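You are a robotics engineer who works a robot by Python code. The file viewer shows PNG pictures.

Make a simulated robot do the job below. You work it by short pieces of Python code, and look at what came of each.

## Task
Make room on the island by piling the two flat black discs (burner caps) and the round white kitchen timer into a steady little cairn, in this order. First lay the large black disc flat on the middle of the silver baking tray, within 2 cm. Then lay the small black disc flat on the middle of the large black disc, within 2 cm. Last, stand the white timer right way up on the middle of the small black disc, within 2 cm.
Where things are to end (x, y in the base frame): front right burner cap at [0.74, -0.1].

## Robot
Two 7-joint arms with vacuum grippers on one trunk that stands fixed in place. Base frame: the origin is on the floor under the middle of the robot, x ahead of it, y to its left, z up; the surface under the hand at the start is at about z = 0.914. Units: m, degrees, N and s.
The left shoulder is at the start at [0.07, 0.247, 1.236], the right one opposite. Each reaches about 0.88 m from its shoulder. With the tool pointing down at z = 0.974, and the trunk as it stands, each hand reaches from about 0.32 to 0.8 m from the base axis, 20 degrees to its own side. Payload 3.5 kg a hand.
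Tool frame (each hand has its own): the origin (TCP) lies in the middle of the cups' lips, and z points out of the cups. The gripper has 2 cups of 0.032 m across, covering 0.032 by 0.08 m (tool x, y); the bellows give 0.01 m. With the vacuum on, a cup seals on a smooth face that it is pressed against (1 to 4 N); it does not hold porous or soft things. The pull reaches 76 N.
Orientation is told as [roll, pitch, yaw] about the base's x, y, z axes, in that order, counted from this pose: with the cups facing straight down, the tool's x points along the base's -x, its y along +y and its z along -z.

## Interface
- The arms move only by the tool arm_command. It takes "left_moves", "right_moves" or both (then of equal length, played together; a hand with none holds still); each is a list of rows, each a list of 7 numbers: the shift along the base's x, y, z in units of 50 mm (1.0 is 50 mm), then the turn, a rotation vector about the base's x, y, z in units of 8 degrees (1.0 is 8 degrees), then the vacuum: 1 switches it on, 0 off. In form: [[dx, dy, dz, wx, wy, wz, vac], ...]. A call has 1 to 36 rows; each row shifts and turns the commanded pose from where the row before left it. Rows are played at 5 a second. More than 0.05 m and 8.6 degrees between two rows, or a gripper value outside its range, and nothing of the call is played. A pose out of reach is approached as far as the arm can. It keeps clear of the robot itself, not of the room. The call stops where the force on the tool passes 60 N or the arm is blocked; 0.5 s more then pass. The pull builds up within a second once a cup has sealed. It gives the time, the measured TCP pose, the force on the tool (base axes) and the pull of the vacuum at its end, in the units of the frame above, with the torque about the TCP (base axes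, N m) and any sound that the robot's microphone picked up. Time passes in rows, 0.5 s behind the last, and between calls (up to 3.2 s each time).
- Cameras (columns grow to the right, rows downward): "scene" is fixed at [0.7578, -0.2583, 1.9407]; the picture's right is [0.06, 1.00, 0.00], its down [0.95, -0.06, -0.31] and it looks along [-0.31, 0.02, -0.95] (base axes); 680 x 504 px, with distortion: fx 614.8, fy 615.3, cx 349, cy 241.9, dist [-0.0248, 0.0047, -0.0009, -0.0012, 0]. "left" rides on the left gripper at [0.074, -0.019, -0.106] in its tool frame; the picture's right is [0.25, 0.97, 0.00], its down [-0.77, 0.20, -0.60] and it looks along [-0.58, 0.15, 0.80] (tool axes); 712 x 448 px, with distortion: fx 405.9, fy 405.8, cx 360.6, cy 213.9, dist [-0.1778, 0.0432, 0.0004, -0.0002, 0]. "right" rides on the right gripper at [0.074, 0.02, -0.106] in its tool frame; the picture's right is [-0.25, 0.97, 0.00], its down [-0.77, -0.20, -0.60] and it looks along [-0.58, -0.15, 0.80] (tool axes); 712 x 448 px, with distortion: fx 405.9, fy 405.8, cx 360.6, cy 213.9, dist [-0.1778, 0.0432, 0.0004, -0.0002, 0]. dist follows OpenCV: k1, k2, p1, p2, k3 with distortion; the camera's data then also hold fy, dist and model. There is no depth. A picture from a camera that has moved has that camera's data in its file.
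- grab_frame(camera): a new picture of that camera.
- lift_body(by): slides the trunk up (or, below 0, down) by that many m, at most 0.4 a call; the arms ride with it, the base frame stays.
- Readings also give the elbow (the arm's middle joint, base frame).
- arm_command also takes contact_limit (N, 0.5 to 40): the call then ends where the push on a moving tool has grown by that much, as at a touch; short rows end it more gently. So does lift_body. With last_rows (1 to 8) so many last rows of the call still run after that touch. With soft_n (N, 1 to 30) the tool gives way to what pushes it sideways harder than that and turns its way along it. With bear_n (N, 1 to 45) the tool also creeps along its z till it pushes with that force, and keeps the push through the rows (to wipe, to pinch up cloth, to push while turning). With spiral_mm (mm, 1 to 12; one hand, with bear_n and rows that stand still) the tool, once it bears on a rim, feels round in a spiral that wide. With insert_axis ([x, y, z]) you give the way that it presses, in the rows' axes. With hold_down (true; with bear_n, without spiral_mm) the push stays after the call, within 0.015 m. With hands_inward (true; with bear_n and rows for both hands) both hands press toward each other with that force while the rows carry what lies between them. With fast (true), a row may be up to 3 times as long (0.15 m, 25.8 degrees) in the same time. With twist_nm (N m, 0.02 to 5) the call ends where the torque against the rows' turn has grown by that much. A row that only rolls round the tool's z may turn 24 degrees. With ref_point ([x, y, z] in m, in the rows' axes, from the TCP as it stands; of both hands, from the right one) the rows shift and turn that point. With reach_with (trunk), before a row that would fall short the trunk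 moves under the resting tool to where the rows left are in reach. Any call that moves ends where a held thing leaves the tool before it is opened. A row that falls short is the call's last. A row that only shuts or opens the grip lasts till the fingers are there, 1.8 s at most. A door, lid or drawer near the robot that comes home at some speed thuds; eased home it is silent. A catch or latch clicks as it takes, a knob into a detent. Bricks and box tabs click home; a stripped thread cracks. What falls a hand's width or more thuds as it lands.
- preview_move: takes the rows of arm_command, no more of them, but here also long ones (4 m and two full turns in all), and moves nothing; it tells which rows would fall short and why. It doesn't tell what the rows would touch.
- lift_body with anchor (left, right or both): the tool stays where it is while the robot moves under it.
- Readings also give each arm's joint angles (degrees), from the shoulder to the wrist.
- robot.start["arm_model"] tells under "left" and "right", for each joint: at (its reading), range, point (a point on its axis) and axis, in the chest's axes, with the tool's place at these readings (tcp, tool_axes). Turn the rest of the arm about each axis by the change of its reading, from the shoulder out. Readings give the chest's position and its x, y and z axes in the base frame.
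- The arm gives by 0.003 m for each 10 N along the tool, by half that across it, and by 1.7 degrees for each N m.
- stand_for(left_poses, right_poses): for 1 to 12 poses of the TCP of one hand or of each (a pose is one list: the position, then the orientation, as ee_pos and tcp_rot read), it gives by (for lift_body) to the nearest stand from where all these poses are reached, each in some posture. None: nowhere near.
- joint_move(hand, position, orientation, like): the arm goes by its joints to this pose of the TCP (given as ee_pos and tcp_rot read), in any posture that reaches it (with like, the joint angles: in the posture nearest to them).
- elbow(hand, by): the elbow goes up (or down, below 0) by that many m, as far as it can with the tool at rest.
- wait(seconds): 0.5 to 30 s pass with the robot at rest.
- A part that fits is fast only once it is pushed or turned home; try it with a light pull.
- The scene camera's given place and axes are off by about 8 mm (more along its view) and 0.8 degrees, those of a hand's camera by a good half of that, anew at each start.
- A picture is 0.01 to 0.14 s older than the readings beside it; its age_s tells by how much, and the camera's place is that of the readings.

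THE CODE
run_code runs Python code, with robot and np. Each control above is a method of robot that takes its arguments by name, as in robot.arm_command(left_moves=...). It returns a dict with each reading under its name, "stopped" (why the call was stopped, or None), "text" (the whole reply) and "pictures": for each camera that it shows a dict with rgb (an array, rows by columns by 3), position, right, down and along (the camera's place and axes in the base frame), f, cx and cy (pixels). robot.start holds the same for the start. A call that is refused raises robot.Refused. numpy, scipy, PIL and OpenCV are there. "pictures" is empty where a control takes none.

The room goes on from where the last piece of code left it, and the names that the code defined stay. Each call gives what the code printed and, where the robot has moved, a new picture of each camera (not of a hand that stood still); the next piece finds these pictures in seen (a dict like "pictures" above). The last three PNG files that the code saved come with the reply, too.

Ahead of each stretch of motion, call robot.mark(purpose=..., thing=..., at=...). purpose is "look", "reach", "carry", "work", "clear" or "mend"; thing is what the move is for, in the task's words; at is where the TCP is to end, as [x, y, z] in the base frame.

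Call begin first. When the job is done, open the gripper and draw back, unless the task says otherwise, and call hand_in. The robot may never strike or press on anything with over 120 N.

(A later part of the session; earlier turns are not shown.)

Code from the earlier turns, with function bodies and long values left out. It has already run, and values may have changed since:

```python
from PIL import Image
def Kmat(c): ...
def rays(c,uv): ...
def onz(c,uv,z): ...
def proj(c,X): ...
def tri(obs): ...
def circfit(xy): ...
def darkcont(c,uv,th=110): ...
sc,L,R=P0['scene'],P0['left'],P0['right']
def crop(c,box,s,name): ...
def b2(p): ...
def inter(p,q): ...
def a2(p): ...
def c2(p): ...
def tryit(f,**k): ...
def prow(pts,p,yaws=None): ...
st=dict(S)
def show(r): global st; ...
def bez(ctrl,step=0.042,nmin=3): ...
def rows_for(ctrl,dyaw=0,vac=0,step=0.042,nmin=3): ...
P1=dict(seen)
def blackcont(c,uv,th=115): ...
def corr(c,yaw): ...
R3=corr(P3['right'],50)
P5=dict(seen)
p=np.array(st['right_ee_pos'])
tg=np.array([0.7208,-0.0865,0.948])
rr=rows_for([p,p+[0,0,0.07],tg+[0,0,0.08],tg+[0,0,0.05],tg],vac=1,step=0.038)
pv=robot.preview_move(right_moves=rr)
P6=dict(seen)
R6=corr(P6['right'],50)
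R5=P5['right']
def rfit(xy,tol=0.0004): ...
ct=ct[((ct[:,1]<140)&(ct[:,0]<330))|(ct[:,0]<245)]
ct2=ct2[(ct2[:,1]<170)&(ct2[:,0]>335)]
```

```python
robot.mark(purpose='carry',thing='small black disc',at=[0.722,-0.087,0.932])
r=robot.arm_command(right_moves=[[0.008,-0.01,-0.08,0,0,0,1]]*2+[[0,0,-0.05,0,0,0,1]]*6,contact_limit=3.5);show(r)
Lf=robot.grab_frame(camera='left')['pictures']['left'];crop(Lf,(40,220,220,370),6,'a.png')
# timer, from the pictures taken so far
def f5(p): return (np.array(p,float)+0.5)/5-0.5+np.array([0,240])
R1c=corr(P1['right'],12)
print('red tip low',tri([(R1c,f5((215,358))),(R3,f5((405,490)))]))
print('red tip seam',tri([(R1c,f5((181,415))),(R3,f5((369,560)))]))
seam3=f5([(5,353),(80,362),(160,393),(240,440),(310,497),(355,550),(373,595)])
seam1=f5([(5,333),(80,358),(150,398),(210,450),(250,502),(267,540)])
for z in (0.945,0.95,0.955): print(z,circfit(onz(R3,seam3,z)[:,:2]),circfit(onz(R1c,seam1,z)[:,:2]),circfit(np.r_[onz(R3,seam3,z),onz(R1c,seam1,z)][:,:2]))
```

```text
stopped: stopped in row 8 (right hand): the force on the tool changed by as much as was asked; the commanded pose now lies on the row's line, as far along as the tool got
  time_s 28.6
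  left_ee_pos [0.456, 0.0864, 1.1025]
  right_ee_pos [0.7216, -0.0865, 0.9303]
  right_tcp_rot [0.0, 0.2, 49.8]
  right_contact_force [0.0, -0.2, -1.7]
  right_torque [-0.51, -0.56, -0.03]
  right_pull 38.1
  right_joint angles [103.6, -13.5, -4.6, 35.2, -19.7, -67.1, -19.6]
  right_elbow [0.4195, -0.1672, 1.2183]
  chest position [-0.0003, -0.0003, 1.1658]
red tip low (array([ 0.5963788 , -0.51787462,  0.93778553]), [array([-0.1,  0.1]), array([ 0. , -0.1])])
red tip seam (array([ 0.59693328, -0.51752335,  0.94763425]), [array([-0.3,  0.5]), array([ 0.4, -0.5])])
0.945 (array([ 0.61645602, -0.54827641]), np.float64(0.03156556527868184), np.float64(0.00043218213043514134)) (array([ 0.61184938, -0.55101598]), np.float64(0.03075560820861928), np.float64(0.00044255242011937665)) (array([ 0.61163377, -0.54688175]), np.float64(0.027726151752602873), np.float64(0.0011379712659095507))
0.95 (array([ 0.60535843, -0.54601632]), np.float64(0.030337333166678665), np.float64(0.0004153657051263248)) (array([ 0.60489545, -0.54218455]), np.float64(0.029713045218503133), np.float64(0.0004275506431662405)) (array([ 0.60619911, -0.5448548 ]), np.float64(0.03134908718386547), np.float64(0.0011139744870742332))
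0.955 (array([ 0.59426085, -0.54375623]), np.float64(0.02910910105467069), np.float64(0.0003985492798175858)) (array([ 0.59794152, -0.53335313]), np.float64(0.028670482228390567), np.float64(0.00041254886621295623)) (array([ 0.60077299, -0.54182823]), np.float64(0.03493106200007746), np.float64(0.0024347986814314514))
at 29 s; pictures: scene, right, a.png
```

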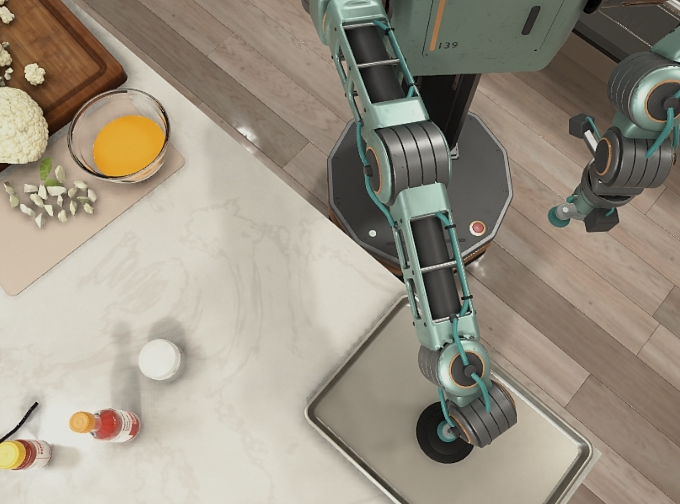

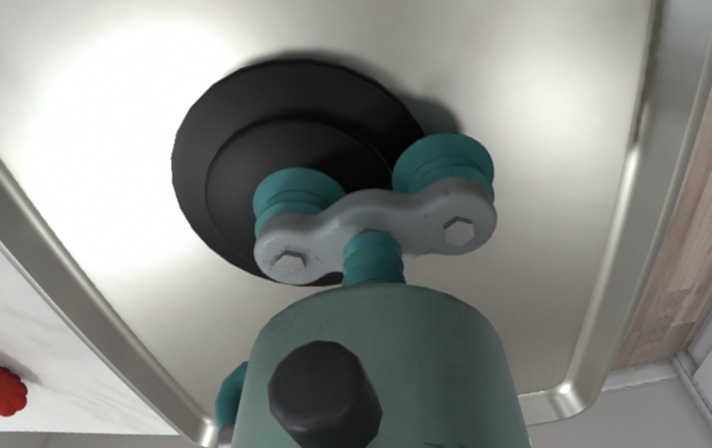

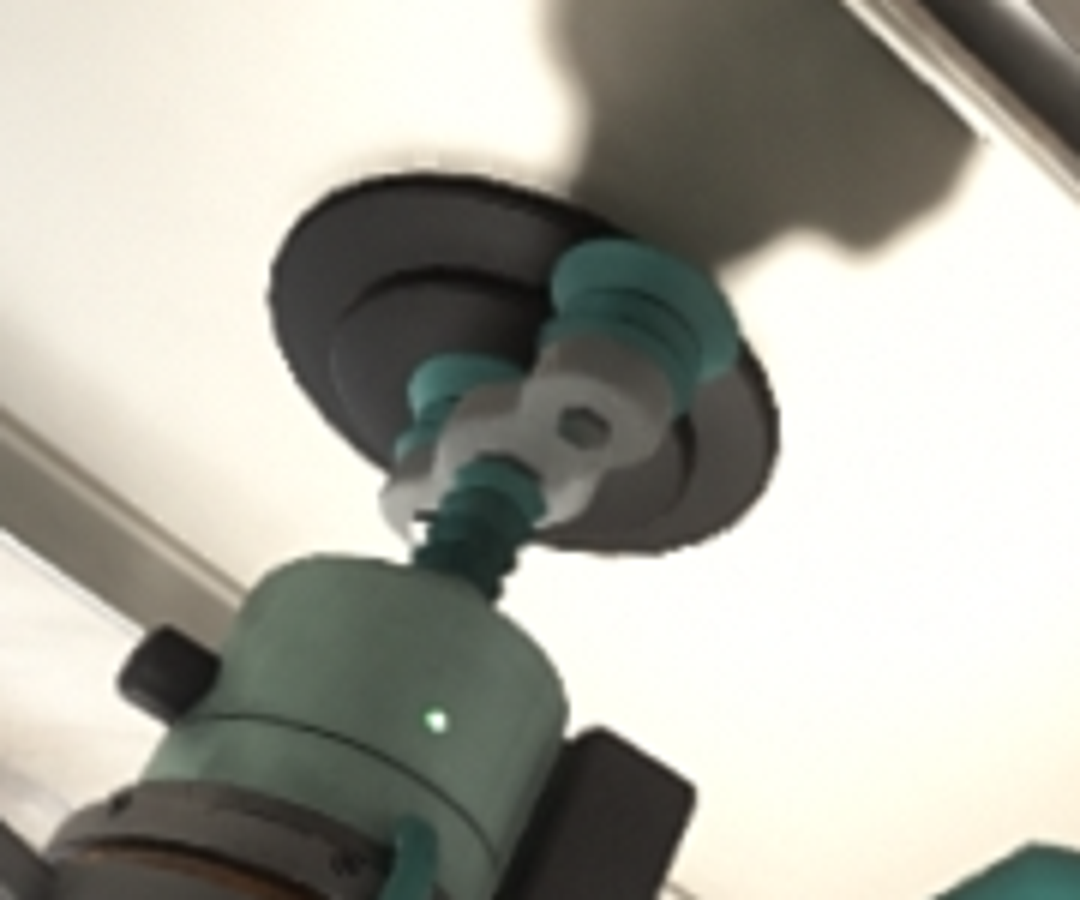

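```python
p=np.array(st['right_ee_pos'])
robot.mark(purpose='clear',thing='small black disc',at=[float(p[0]),float(p[1]),0.95])
r=robot.arm_command(right_moves=[[0,0,0,0,0,0,0]]*3+[[0,0,0.12,0,0,0,0],[0,0,0.28,0,0,0,0]]);show(r)
if r['right_pull']<2 and r['stopped'] is None:
    robot.mark(purpose='reach',thing='white timer',at=[0.591,-0.5316,0.972])
    p=np.array(st['right_ee_pos']);tg=np.array([0.591,-0.5316,1.012])
    rr=rows_for([p,p+[0,0,0.08],[0.62,-0.35,1.06],tg+[0,0,0.05],tg],vac=0)
    pv=robot.preview_move(right_moves=rr);print(pv['text'])
    if 'every row is in reach' in pv['text']:
        r=robot.arm_command(right_moves=rr);show(r)
Lf=robot.grab_frame(camera='left')['pictures']['left'];crop(Lf,(40,220,220,370),6,'a.png')
Sf=robot.grab_frame(camera='scene')['pictures']['scene']
Image.fromarray((255*(Sf['rgb'][392:472,406:486]/255.)**0.5).astype(np.uint8)).resize((880,880),Image.BICUBIC).save('b.png')
Rf=robot.grab_frame(camera='right')['pictures']['right'];crop(Rf,(210,10,430,230),5,'c.png')
```

```text
stopped: None
  time_s 30.9
  left_ee_pos [0.4564, 0.0863, 1.1024]
  right_ee_pos [0.7225, -0.0858, 0.9509]
  right_tcp_rot [0.1, 0.2, 49.8]
  right_contact_force [-0.3, 0.2, -0.1]
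  right_torque [-0.04, 0.02, -0.01]
  right_pull 0.0
  right_joint angles [105.8, -13.4, -4.0, 36.3, -20.2, -68.2, -19.3]
  right_elbow [0.4157, -0.163, 1.2315]
  chest position [0.0002, -0.0004, 1.1658]
every row is in reach
stopped: None
  time_s 34.3
  left_ee_pos [0.4564, 0.0863, 1.1025]
  right_ee_pos [0.5912, -0.5332, 1.0117]
  right_tcp_rot [0.1, 0.2, 49.8]
  right_contact_force [0.2, 0.0, 0.4]
  right_torque [0.01, -0.01, -0.01]
  right_pull 0.0
  right_joint angles [126.1, 15.9, -37.5, 68.4, -37.2, -53.2, -53.6]
  right_elbow [0.3577, -0.3629, 1.3464]
  chest position [0.0001, -0.0004, 1.1658]
at 34 s; pictures: scene, right, a.png, b.png, c.png
```

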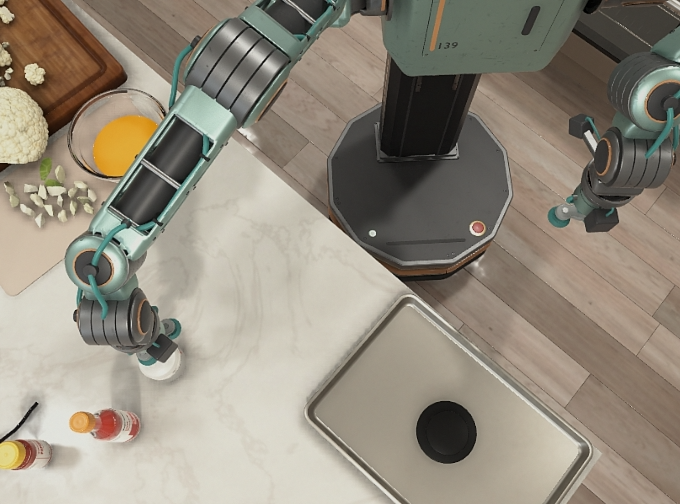

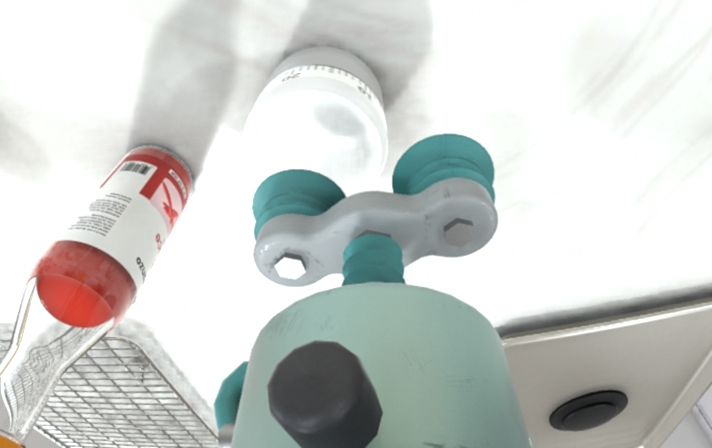

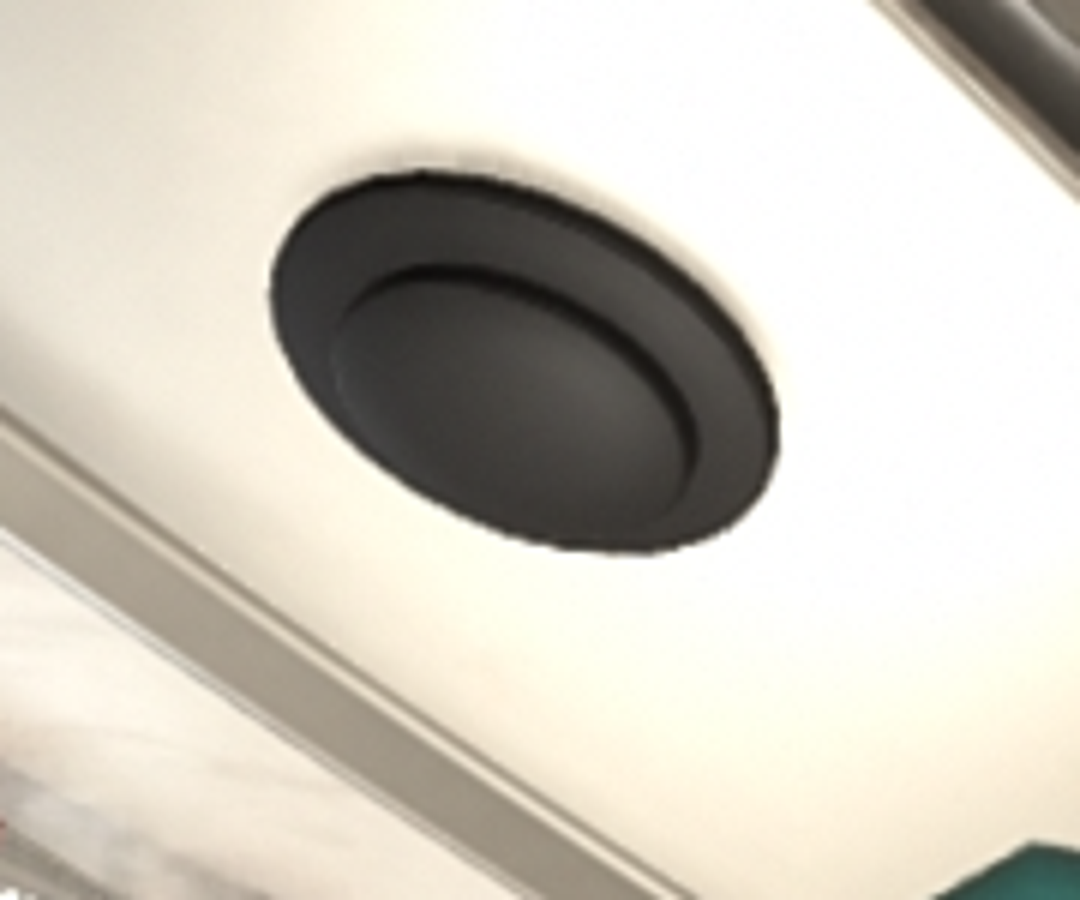

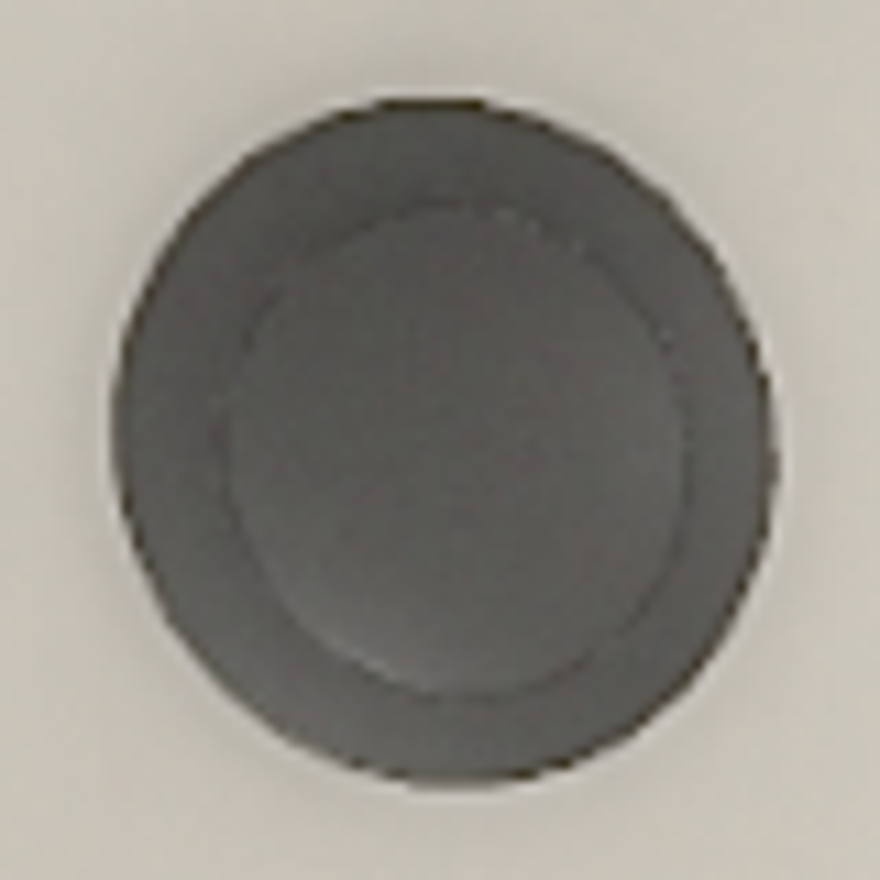

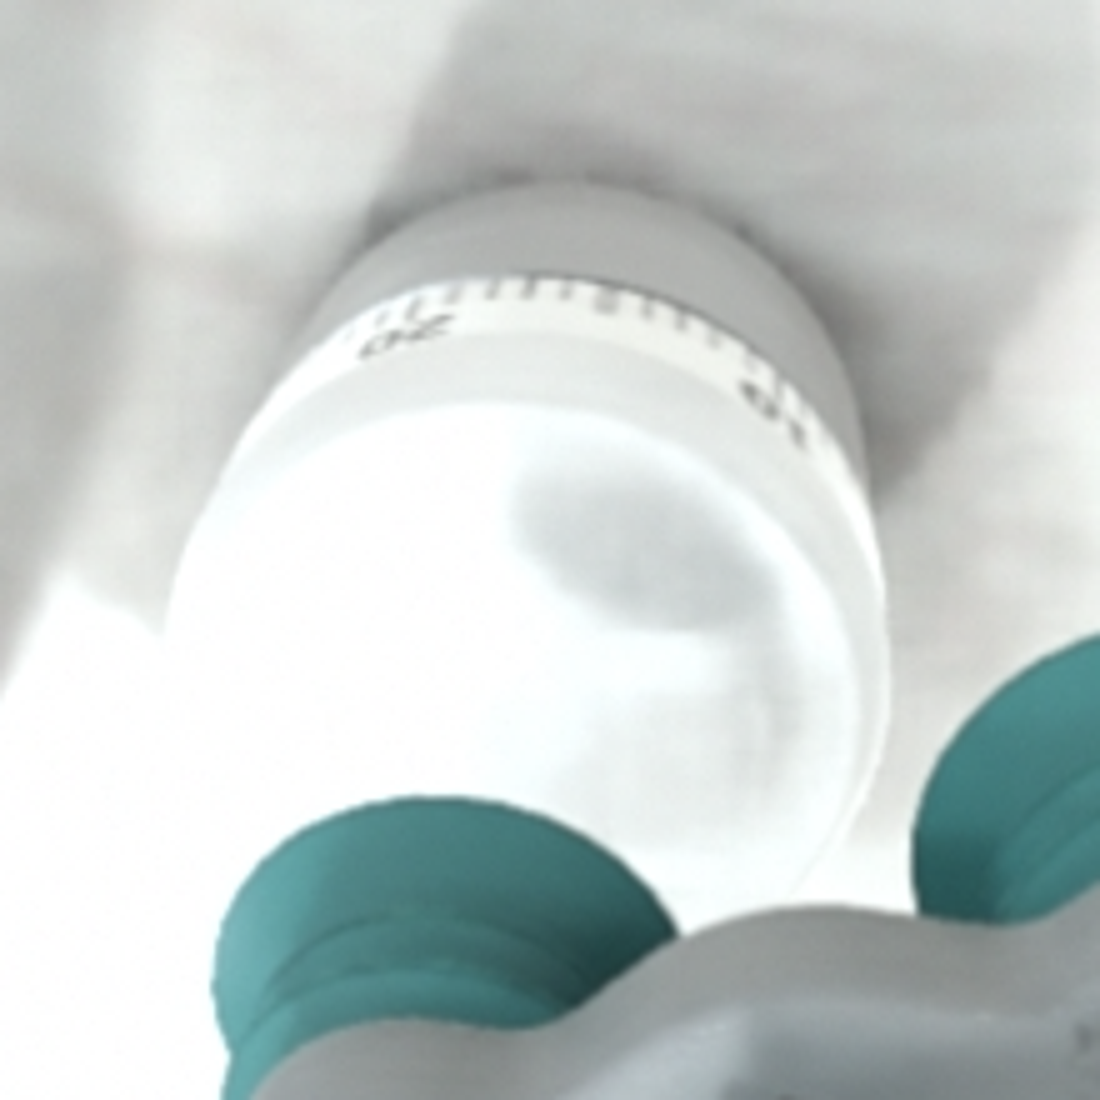

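```python
S7=Sf;R7=corr(Rf,50)
def g5(p): return (np.array(p,float)+0.5)/5-0.5+np.array([210,10])
seam=g5([(250,430),(320,345),(420,288),(530,272),(640,292),(740,345),(820,425),(870,530)])
print('seam',circfit(onz(R7,seam,0.9476)[:,:2]))
print('base',circfit(onz(R7,g5([(340,280),(400,228),(480,192),(570,180),(660,198),(740,240),(810,310),(850,390)]),0.917)[:,:2]))
topr=g5([(230,505),(330,435),(410,410),(500,402),(600,417),(700,462),(780,530),(835,610),(857,700),(845,790)])
for z in (0.965,0.97,0.975,0.98): print(z,circfit(onz(R7,topr,z)[:,:2]))
```

```text
seam (array([ 0.60878571, -0.54718433]), np.float64(0.03093594406196573), np.float64(0.00017568811021691246))
base (array([ 0.60830271, -0.54733927]), np.float64(0.03085883730773855), np.float64(6.587065010557556e-05))
0.965 (array([ 0.61385455, -0.54596297]), np.float64(0.030629661901079373), np.float64(0.0001818104692061354))
0.97 (array([ 0.611196  , -0.54699077]), np.float64(0.029649826267639477), np.float64(0.00017599439533518493))
0.975 (array([ 0.60853744, -0.54801857]), np.float64(0.028669990634196004), np.float64(0.00017017832146427124))
0.98 (array([ 0.60587889, -0.54904638]), np.float64(0.02769015500076361), np.float64(0.0001643622475932863))
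at 34 s; pictures: none, as the robot has not moved
```

```python
robot.mark(purpose='reach',thing='white timer',at=[0.5903,-0.532,0.975])
p=np.array(st['right_ee_pos'])
r=robot.arm_command(right_moves=rows_for([p,[0.5905,-0.5323,0.987]],step=0.02));show(r)
r=robot.arm_command(right_moves=[[0,0,-0.05,0,0,0,1]]*8,contact_limit=3.5);show(r)
```

```text
stopped: None
  time_s 35.3
  left_ee_pos [0.4561, 0.0863, 1.1026]
  right_ee_pos [0.5889, -0.5331, 0.9864]
  right_tcp_rot [0.1, 0.2, 49.8]
  right_contact_force [-0.4, 0.5, 1.1]
  right_torque [0.01, 0.04, 0.02]
  right_pull 0.2
  right_joint angles [123.8, 15.6, -37.4, 69.4, -36.7, -50.1, -54.2]
  right_elbow [0.3651, -0.3633, 1.3336]
  chest position [-0.0002, -0.0004, 1.1658]
stopped: stopped in row 5 (right hand): the force on the tool changed by as much as was asked; the commanded pose now lies on the row's line, as far along as the tool got
  time_s 36.8
  left_ee_pos [0.4562, 0.0863, 1.1026]
  right_ee_pos [0.5886, -0.5313, 0.9789]
  right_tcp_rot [-1.4, 0.3, 49.9]
  right_contact_force [-0.7, -0.1, 0.0]
  right_torque [-0.57, -0.66, -0.03]
  right_pull 37.9
  right_joint angles [123.4, 14.6, -38.2, 71.2, -36.1, -47.0, -54.8]
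  right_elbow [0.3696, -0.3558, 1.3326]
  chest position [-0.0001, -0.0004, 1.1658]
at 37 s; pictures: scene, right
```

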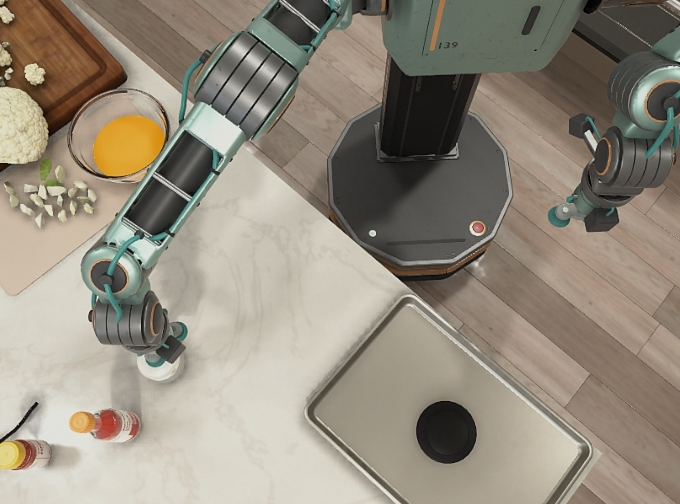

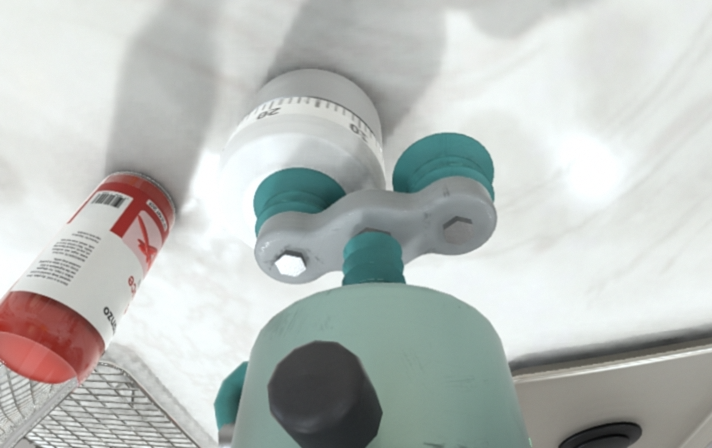

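```python
P8=dict(seen)
robot.mark(purpose='carry',thing='white timer',at=[0.721,-0.0855,0.996])
p=np.array(st['right_ee_pos']);tg=np.array([0.721,-0.0855,1.011])
rr=rows_for([p,p+[0,0,0.06],p+[0,0,0.09],tg+[0,0,0.06],tg+[0,0,0.04],tg],vac=1,step=0.035)
print((p+np.cumsum(np.array(rr)[:,:3],0)*0.05).round(3))
pv=robot.preview_move(right_moves=rr);print(pv['text'])
if 'every row is in reach' in pv['text']:
    r=robot.arm_command(right_moves=rr);show(r)
    Lf=robot.grab_frame(camera='left')['pictures']['left'];crop(Lf,(20,220,220,420),5,'a.png')
    Rf=robot.grab_frame(camera='right')['pictures']['right'];crop(Rf,(200,0,430,230),5,'c.png')
```

```text
[[ 0.589 -0.531  0.987]
 [ 0.59  -0.528  1.005]
 [ 0.596 -0.507  1.026]
 [ 0.605 -0.477  1.038]
 [ 0.614 -0.445  1.045]
 [ 0.624 -0.413  1.05 ]
 [ 0.633 -0.381  1.053]
 [ 0.643 -0.348  1.056]
 [ 0.653 -0.316  1.057]
 [ 0.662 -0.283  1.058]
 [ 0.672 -0.251  1.058]
 [ 0.681 -0.219  1.057]
 [ 0.691 -0.186  1.055]
 [ 0.701 -0.154  1.052]
 [ 0.71  -0.122  1.046]
 [ 0.718 -0.095  1.035]
 [ 0.721 -0.086  1.019]
 [ 0.721 -0.085  1.011]]
every row is in reach
stopped: None
  time_s 41.1
  left_ee_pos [0.4556, 0.0864, 1.1028]
  right_ee_pos [0.7227, -0.0875, 1.0101]
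  right_tcp_rot [-0.3, 0.1, 49.9]
  right_contact_force [-0.4, 0.3, -1.6]
  right_torque [-0.54, -0.62, -0.04]
  right_pull 38.1
  right_joint angles [110.8, -12.6, -1.4, 35.8, -19.4, -73.6, -19.9]
  right_elbow [0.407, -0.1677, 1.2629]
  chest position [0.0002, -0.0005, 1.1658]
at 41 s; pictures: scene, right, a.png, c.png
```

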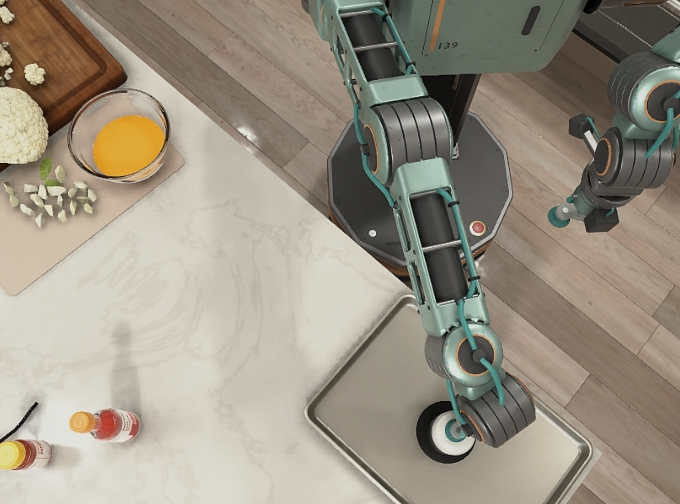

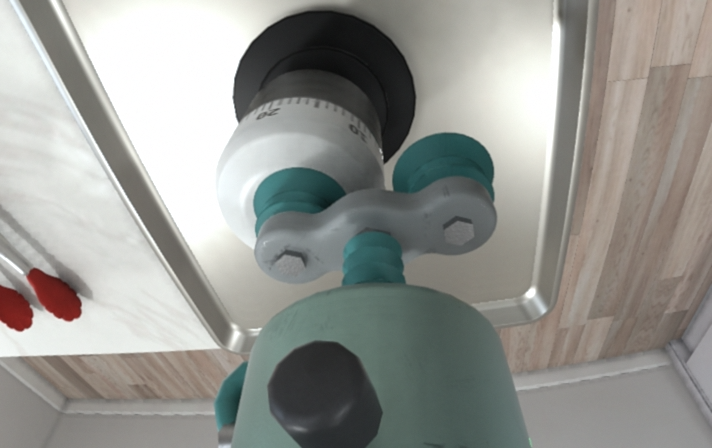

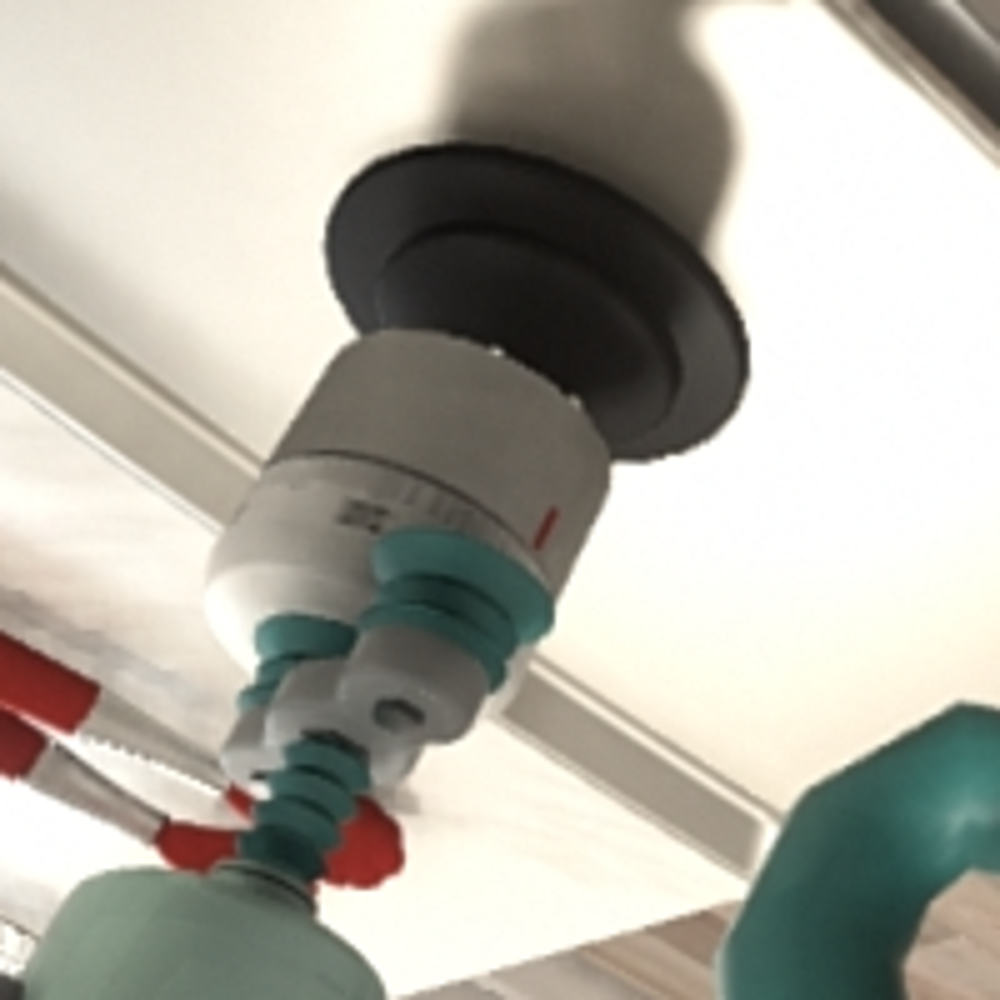

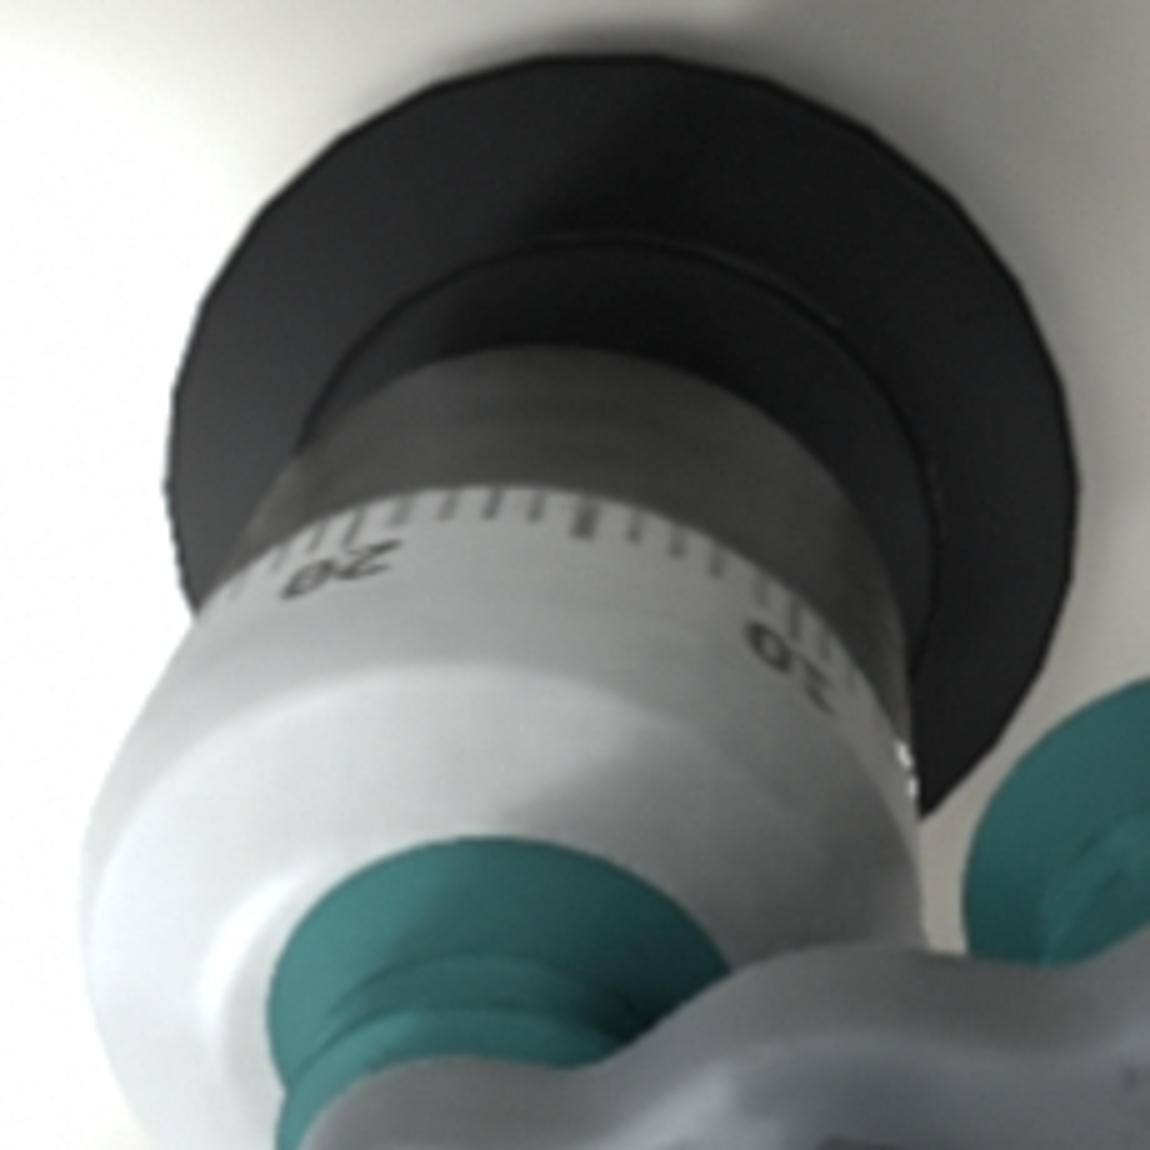

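```python
R9=corr(Rf,50)
def h5(p): return (np.array(p,float)+0.5)/5-0.5+np.array([200,0])
print('small',circfit(onz(R9,h5([(305,430),(350,355),(420,290),(520,248),(620,240),(720,258),(820,320),(890,400),(930,500),(932,600)]),0.927)[:,:2]))
print('timer base',circfit(onz(R9,h5([(305,450),(370,392),(450,357),(540,344),(630,354),(720,386),(800,440),(860,520),(895,600)]),0.948)[:,:2]))
print('timer seam',circfit(onz(R9,h5([(210,600),(290,535),(390,495),(500,483),(620,498),(730,545),(820,620),(885,720)]),0.979)[:,:2]))
```

```text
small (array([ 0.74321318, -0.10139939]), np.float64(0.0330191590202356), np.float64(0.00010737709702978831))
timer base (array([ 0.74621671, -0.10217675]), np.float64(0.03133362425281985), np.float64(0.0001046363247083561))
timer seam (array([ 0.74736707, -0.10190496]), np.float64(0.031701442273281685), np.float64(7.810019484901316e-05))
at 41 s; pictures: none, as the robot has not moved
```

```python
robot.mark(purpose='carry',thing='white timer',at=[0.7205,-0.086,0.995])
r=robot.arm_command(right_moves=[[-0.022,0.01,-0.08,0,0,0,1]]*2+[[0,0,-0.04,0,0,0,1]]*9,contact_limit=3.5);show(r)
Lf=robot.grab_frame(camera='left')['pictures']['left'];crop(Lf,(20,220,220,420),5,'a.png')
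```

```text
stopped: stopped in row 9 (right hand): the force on the tool changed by as much as was asked; the commanded pose now lies on the row's line, as far along as the tool got
  time_s 43.5
  left_ee_pos [0.4553, 0.0865, 1.1029]
  right_ee_pos [0.7216, -0.0842, 0.9953]
  right_tcp_rot [0.0, 0.1, 49.9]
  right_contact_force [0.7, -0.4, -1.6]
  right_torque [-0.53, -0.64, 0.0]
  right_pull 37.6
  right_joint angles [109.7, -13.0, -1.8, 36.7, -19.3, -71.8, -19.9]
  right_elbow [0.4105, -0.1678, 1.2569]
  chest position [-0.0, -0.0003, 1.1658]
at 44 s; pictures: scene, right, a.png
```

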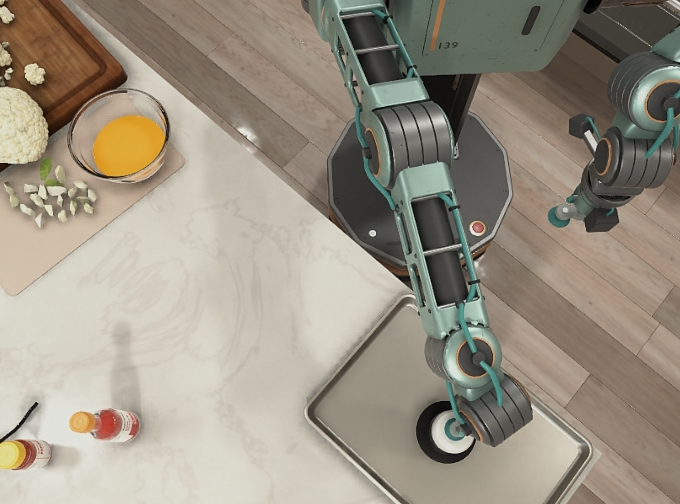

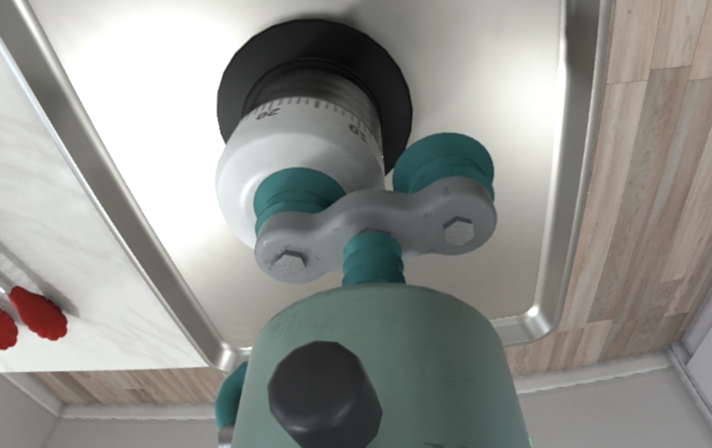

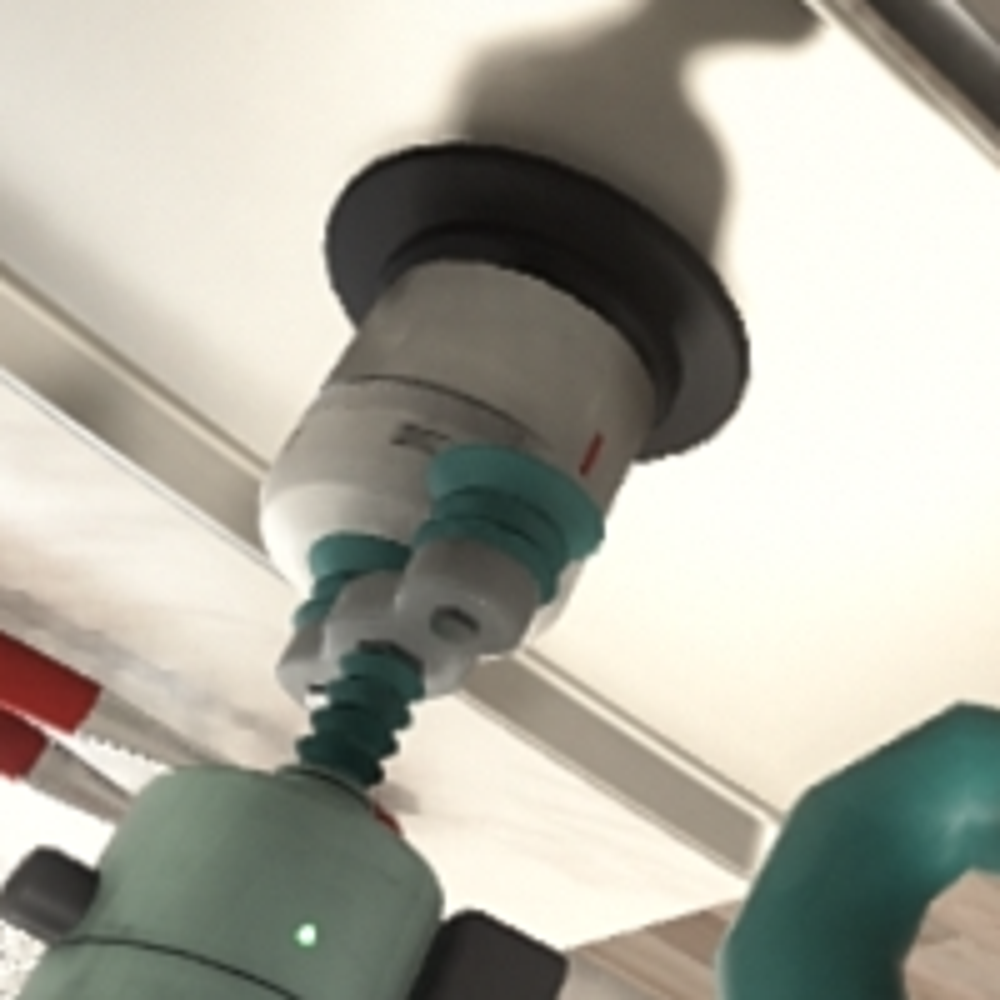

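```python
p=np.array(st['right_ee_pos']);tg=np.array([0.61,-0.21,1.10])
robot.mark(purpose='clear',thing='white timer',at=[float(a) for a in tg])
r=robot.arm_command(right_moves=[[0,0,0,0,0,0,0]]*3+[[0,0,0.1,0,0,0,0]]+rows_for([p+[0,0,0.005],p+[0,0,0.06],p+[0,0,0.10],tg],step=0.036));show(r)
Lf=robot.grab_frame(camera='left')['pictures']['left'];crop(Lf,(20,220,220,420),5,'a.png')
Sf=robot.grab_frame(camera='scene')['pictures']['scene']
Image.fromarray((255*(Sf['rgb'][392:472,406:486]/255.)**0.6).astype(np.uint8)).resize((880,880),Image.BICUBIC).save('b.png')
Image.fromarray(np.clip(np.abs(Sf['rgb'].astype(int)-sc['rgb'])*3,0,255).astype(np.uint8)).save('c.png')
```

```text
stopped: None
  time_s 47.2
  left_ee_pos [0.4553, 0.0865, 1.1029]
  right_ee_pos [0.6074, -0.2106, 1.0987]
  right_tcp_rot [-0.2, 0.0, 50.0]
  right_contact_force [0.8, 0.2, 0.4]
  right_torque [0.02, -0.01, 0.01]
  right_pull 0.1
  right_joint angles [142.1, -10.3, -13.1, 83.3, -30.4, -56.7, -28.1]
  right_elbow [0.3118, -0.1912, 1.4265]
  chest position [-0.0001, -0.0004, 1.1658]
at 47 s; pictures: scene, right, a.png, b.png, c.png
```

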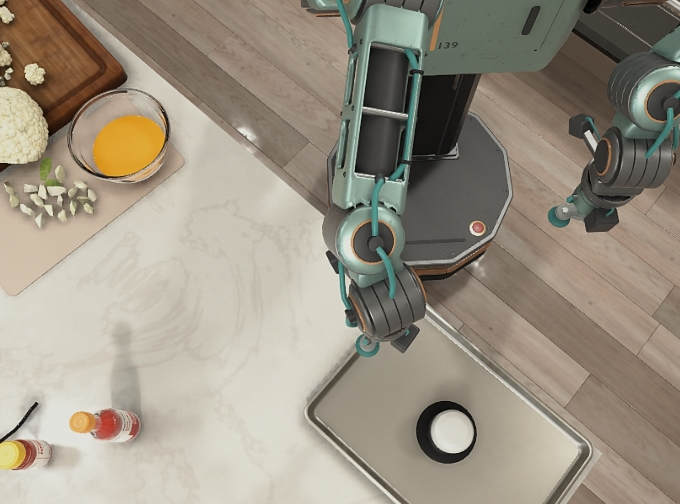

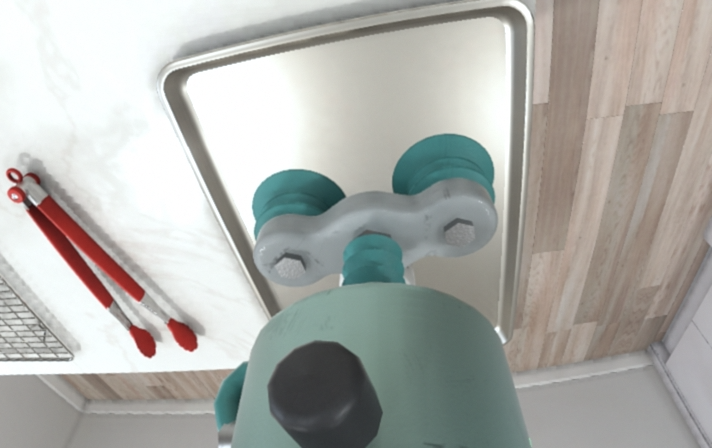

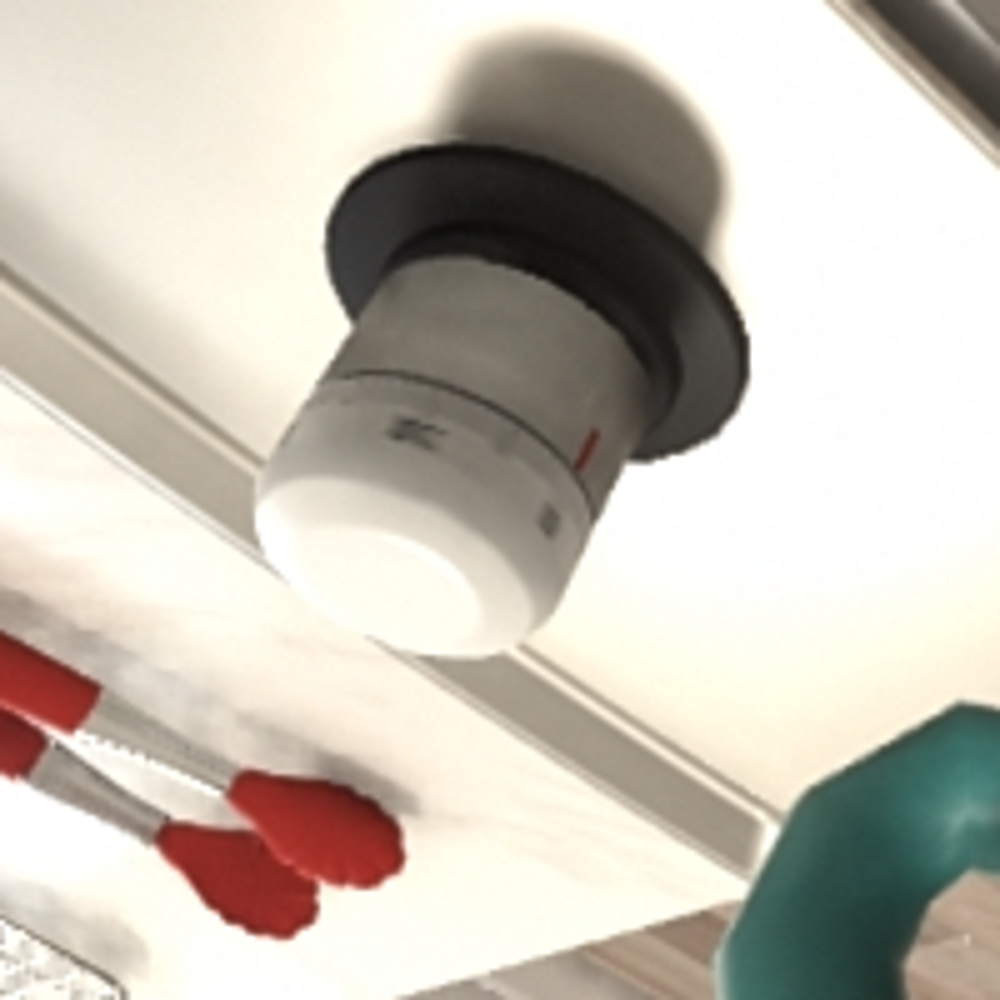

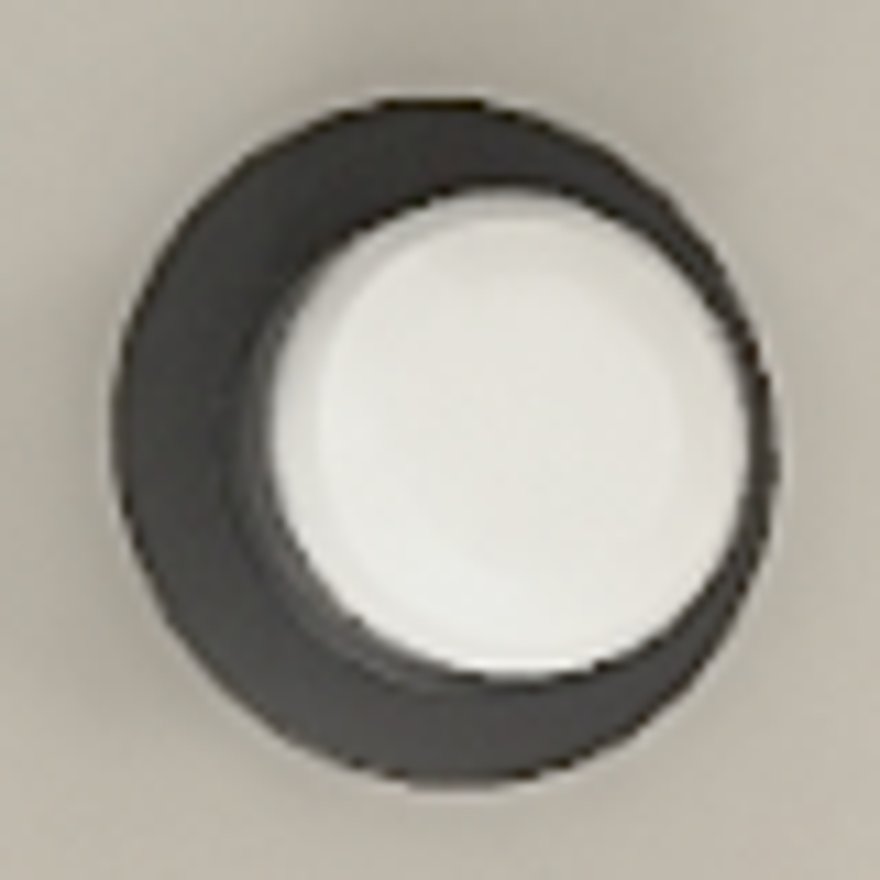

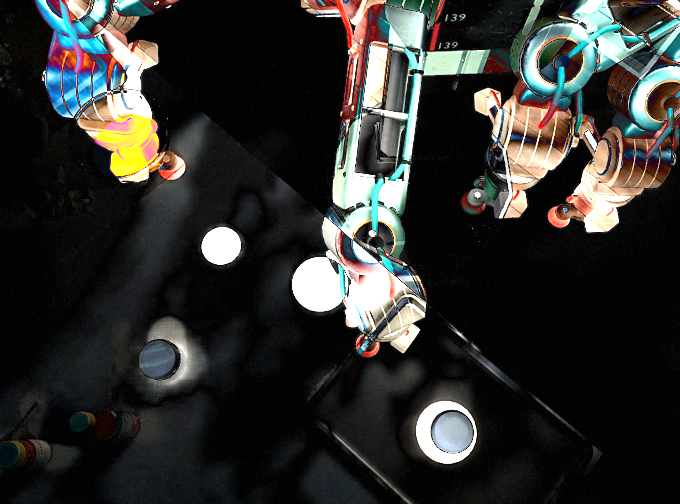

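```python
def k11(p): return (np.array(p,float)+0.5)/11-0.5+np.array([406,392])
big=circfit(onz(Sf,k11([(110,430),(200,205),(440,97),(680,210),(780,460),(680,690),(450,787),(205,675)]),0.922)[:,:2])[0]
sm=circfit(onz(S7,k11([(222,430),(285,280),(450,200),(620,275),(692,450),(620,630),(460,700),(290,620)]),0.929)[:,:2])[0]
tm=circfit(onz(Sf,k11([(318,430),(380,275),(520,215),(680,285),(745,440),(680,600),(530,670),(385,595)]),0.991)[:,:2])[0]
print('big-tray',big-[0.7521,-0.1045],'small-big',sm-big,'timer-small',tm-sm)
```

```text
big-tray [0.00077148 0.00098591] small-big [0.00145132 0.00064516] timer-small [-0.00033905  0.00051807]
at 47 s; pictures: none, as the robot has not moved
```

Request:
hand_in()

```text
Handed in.
```

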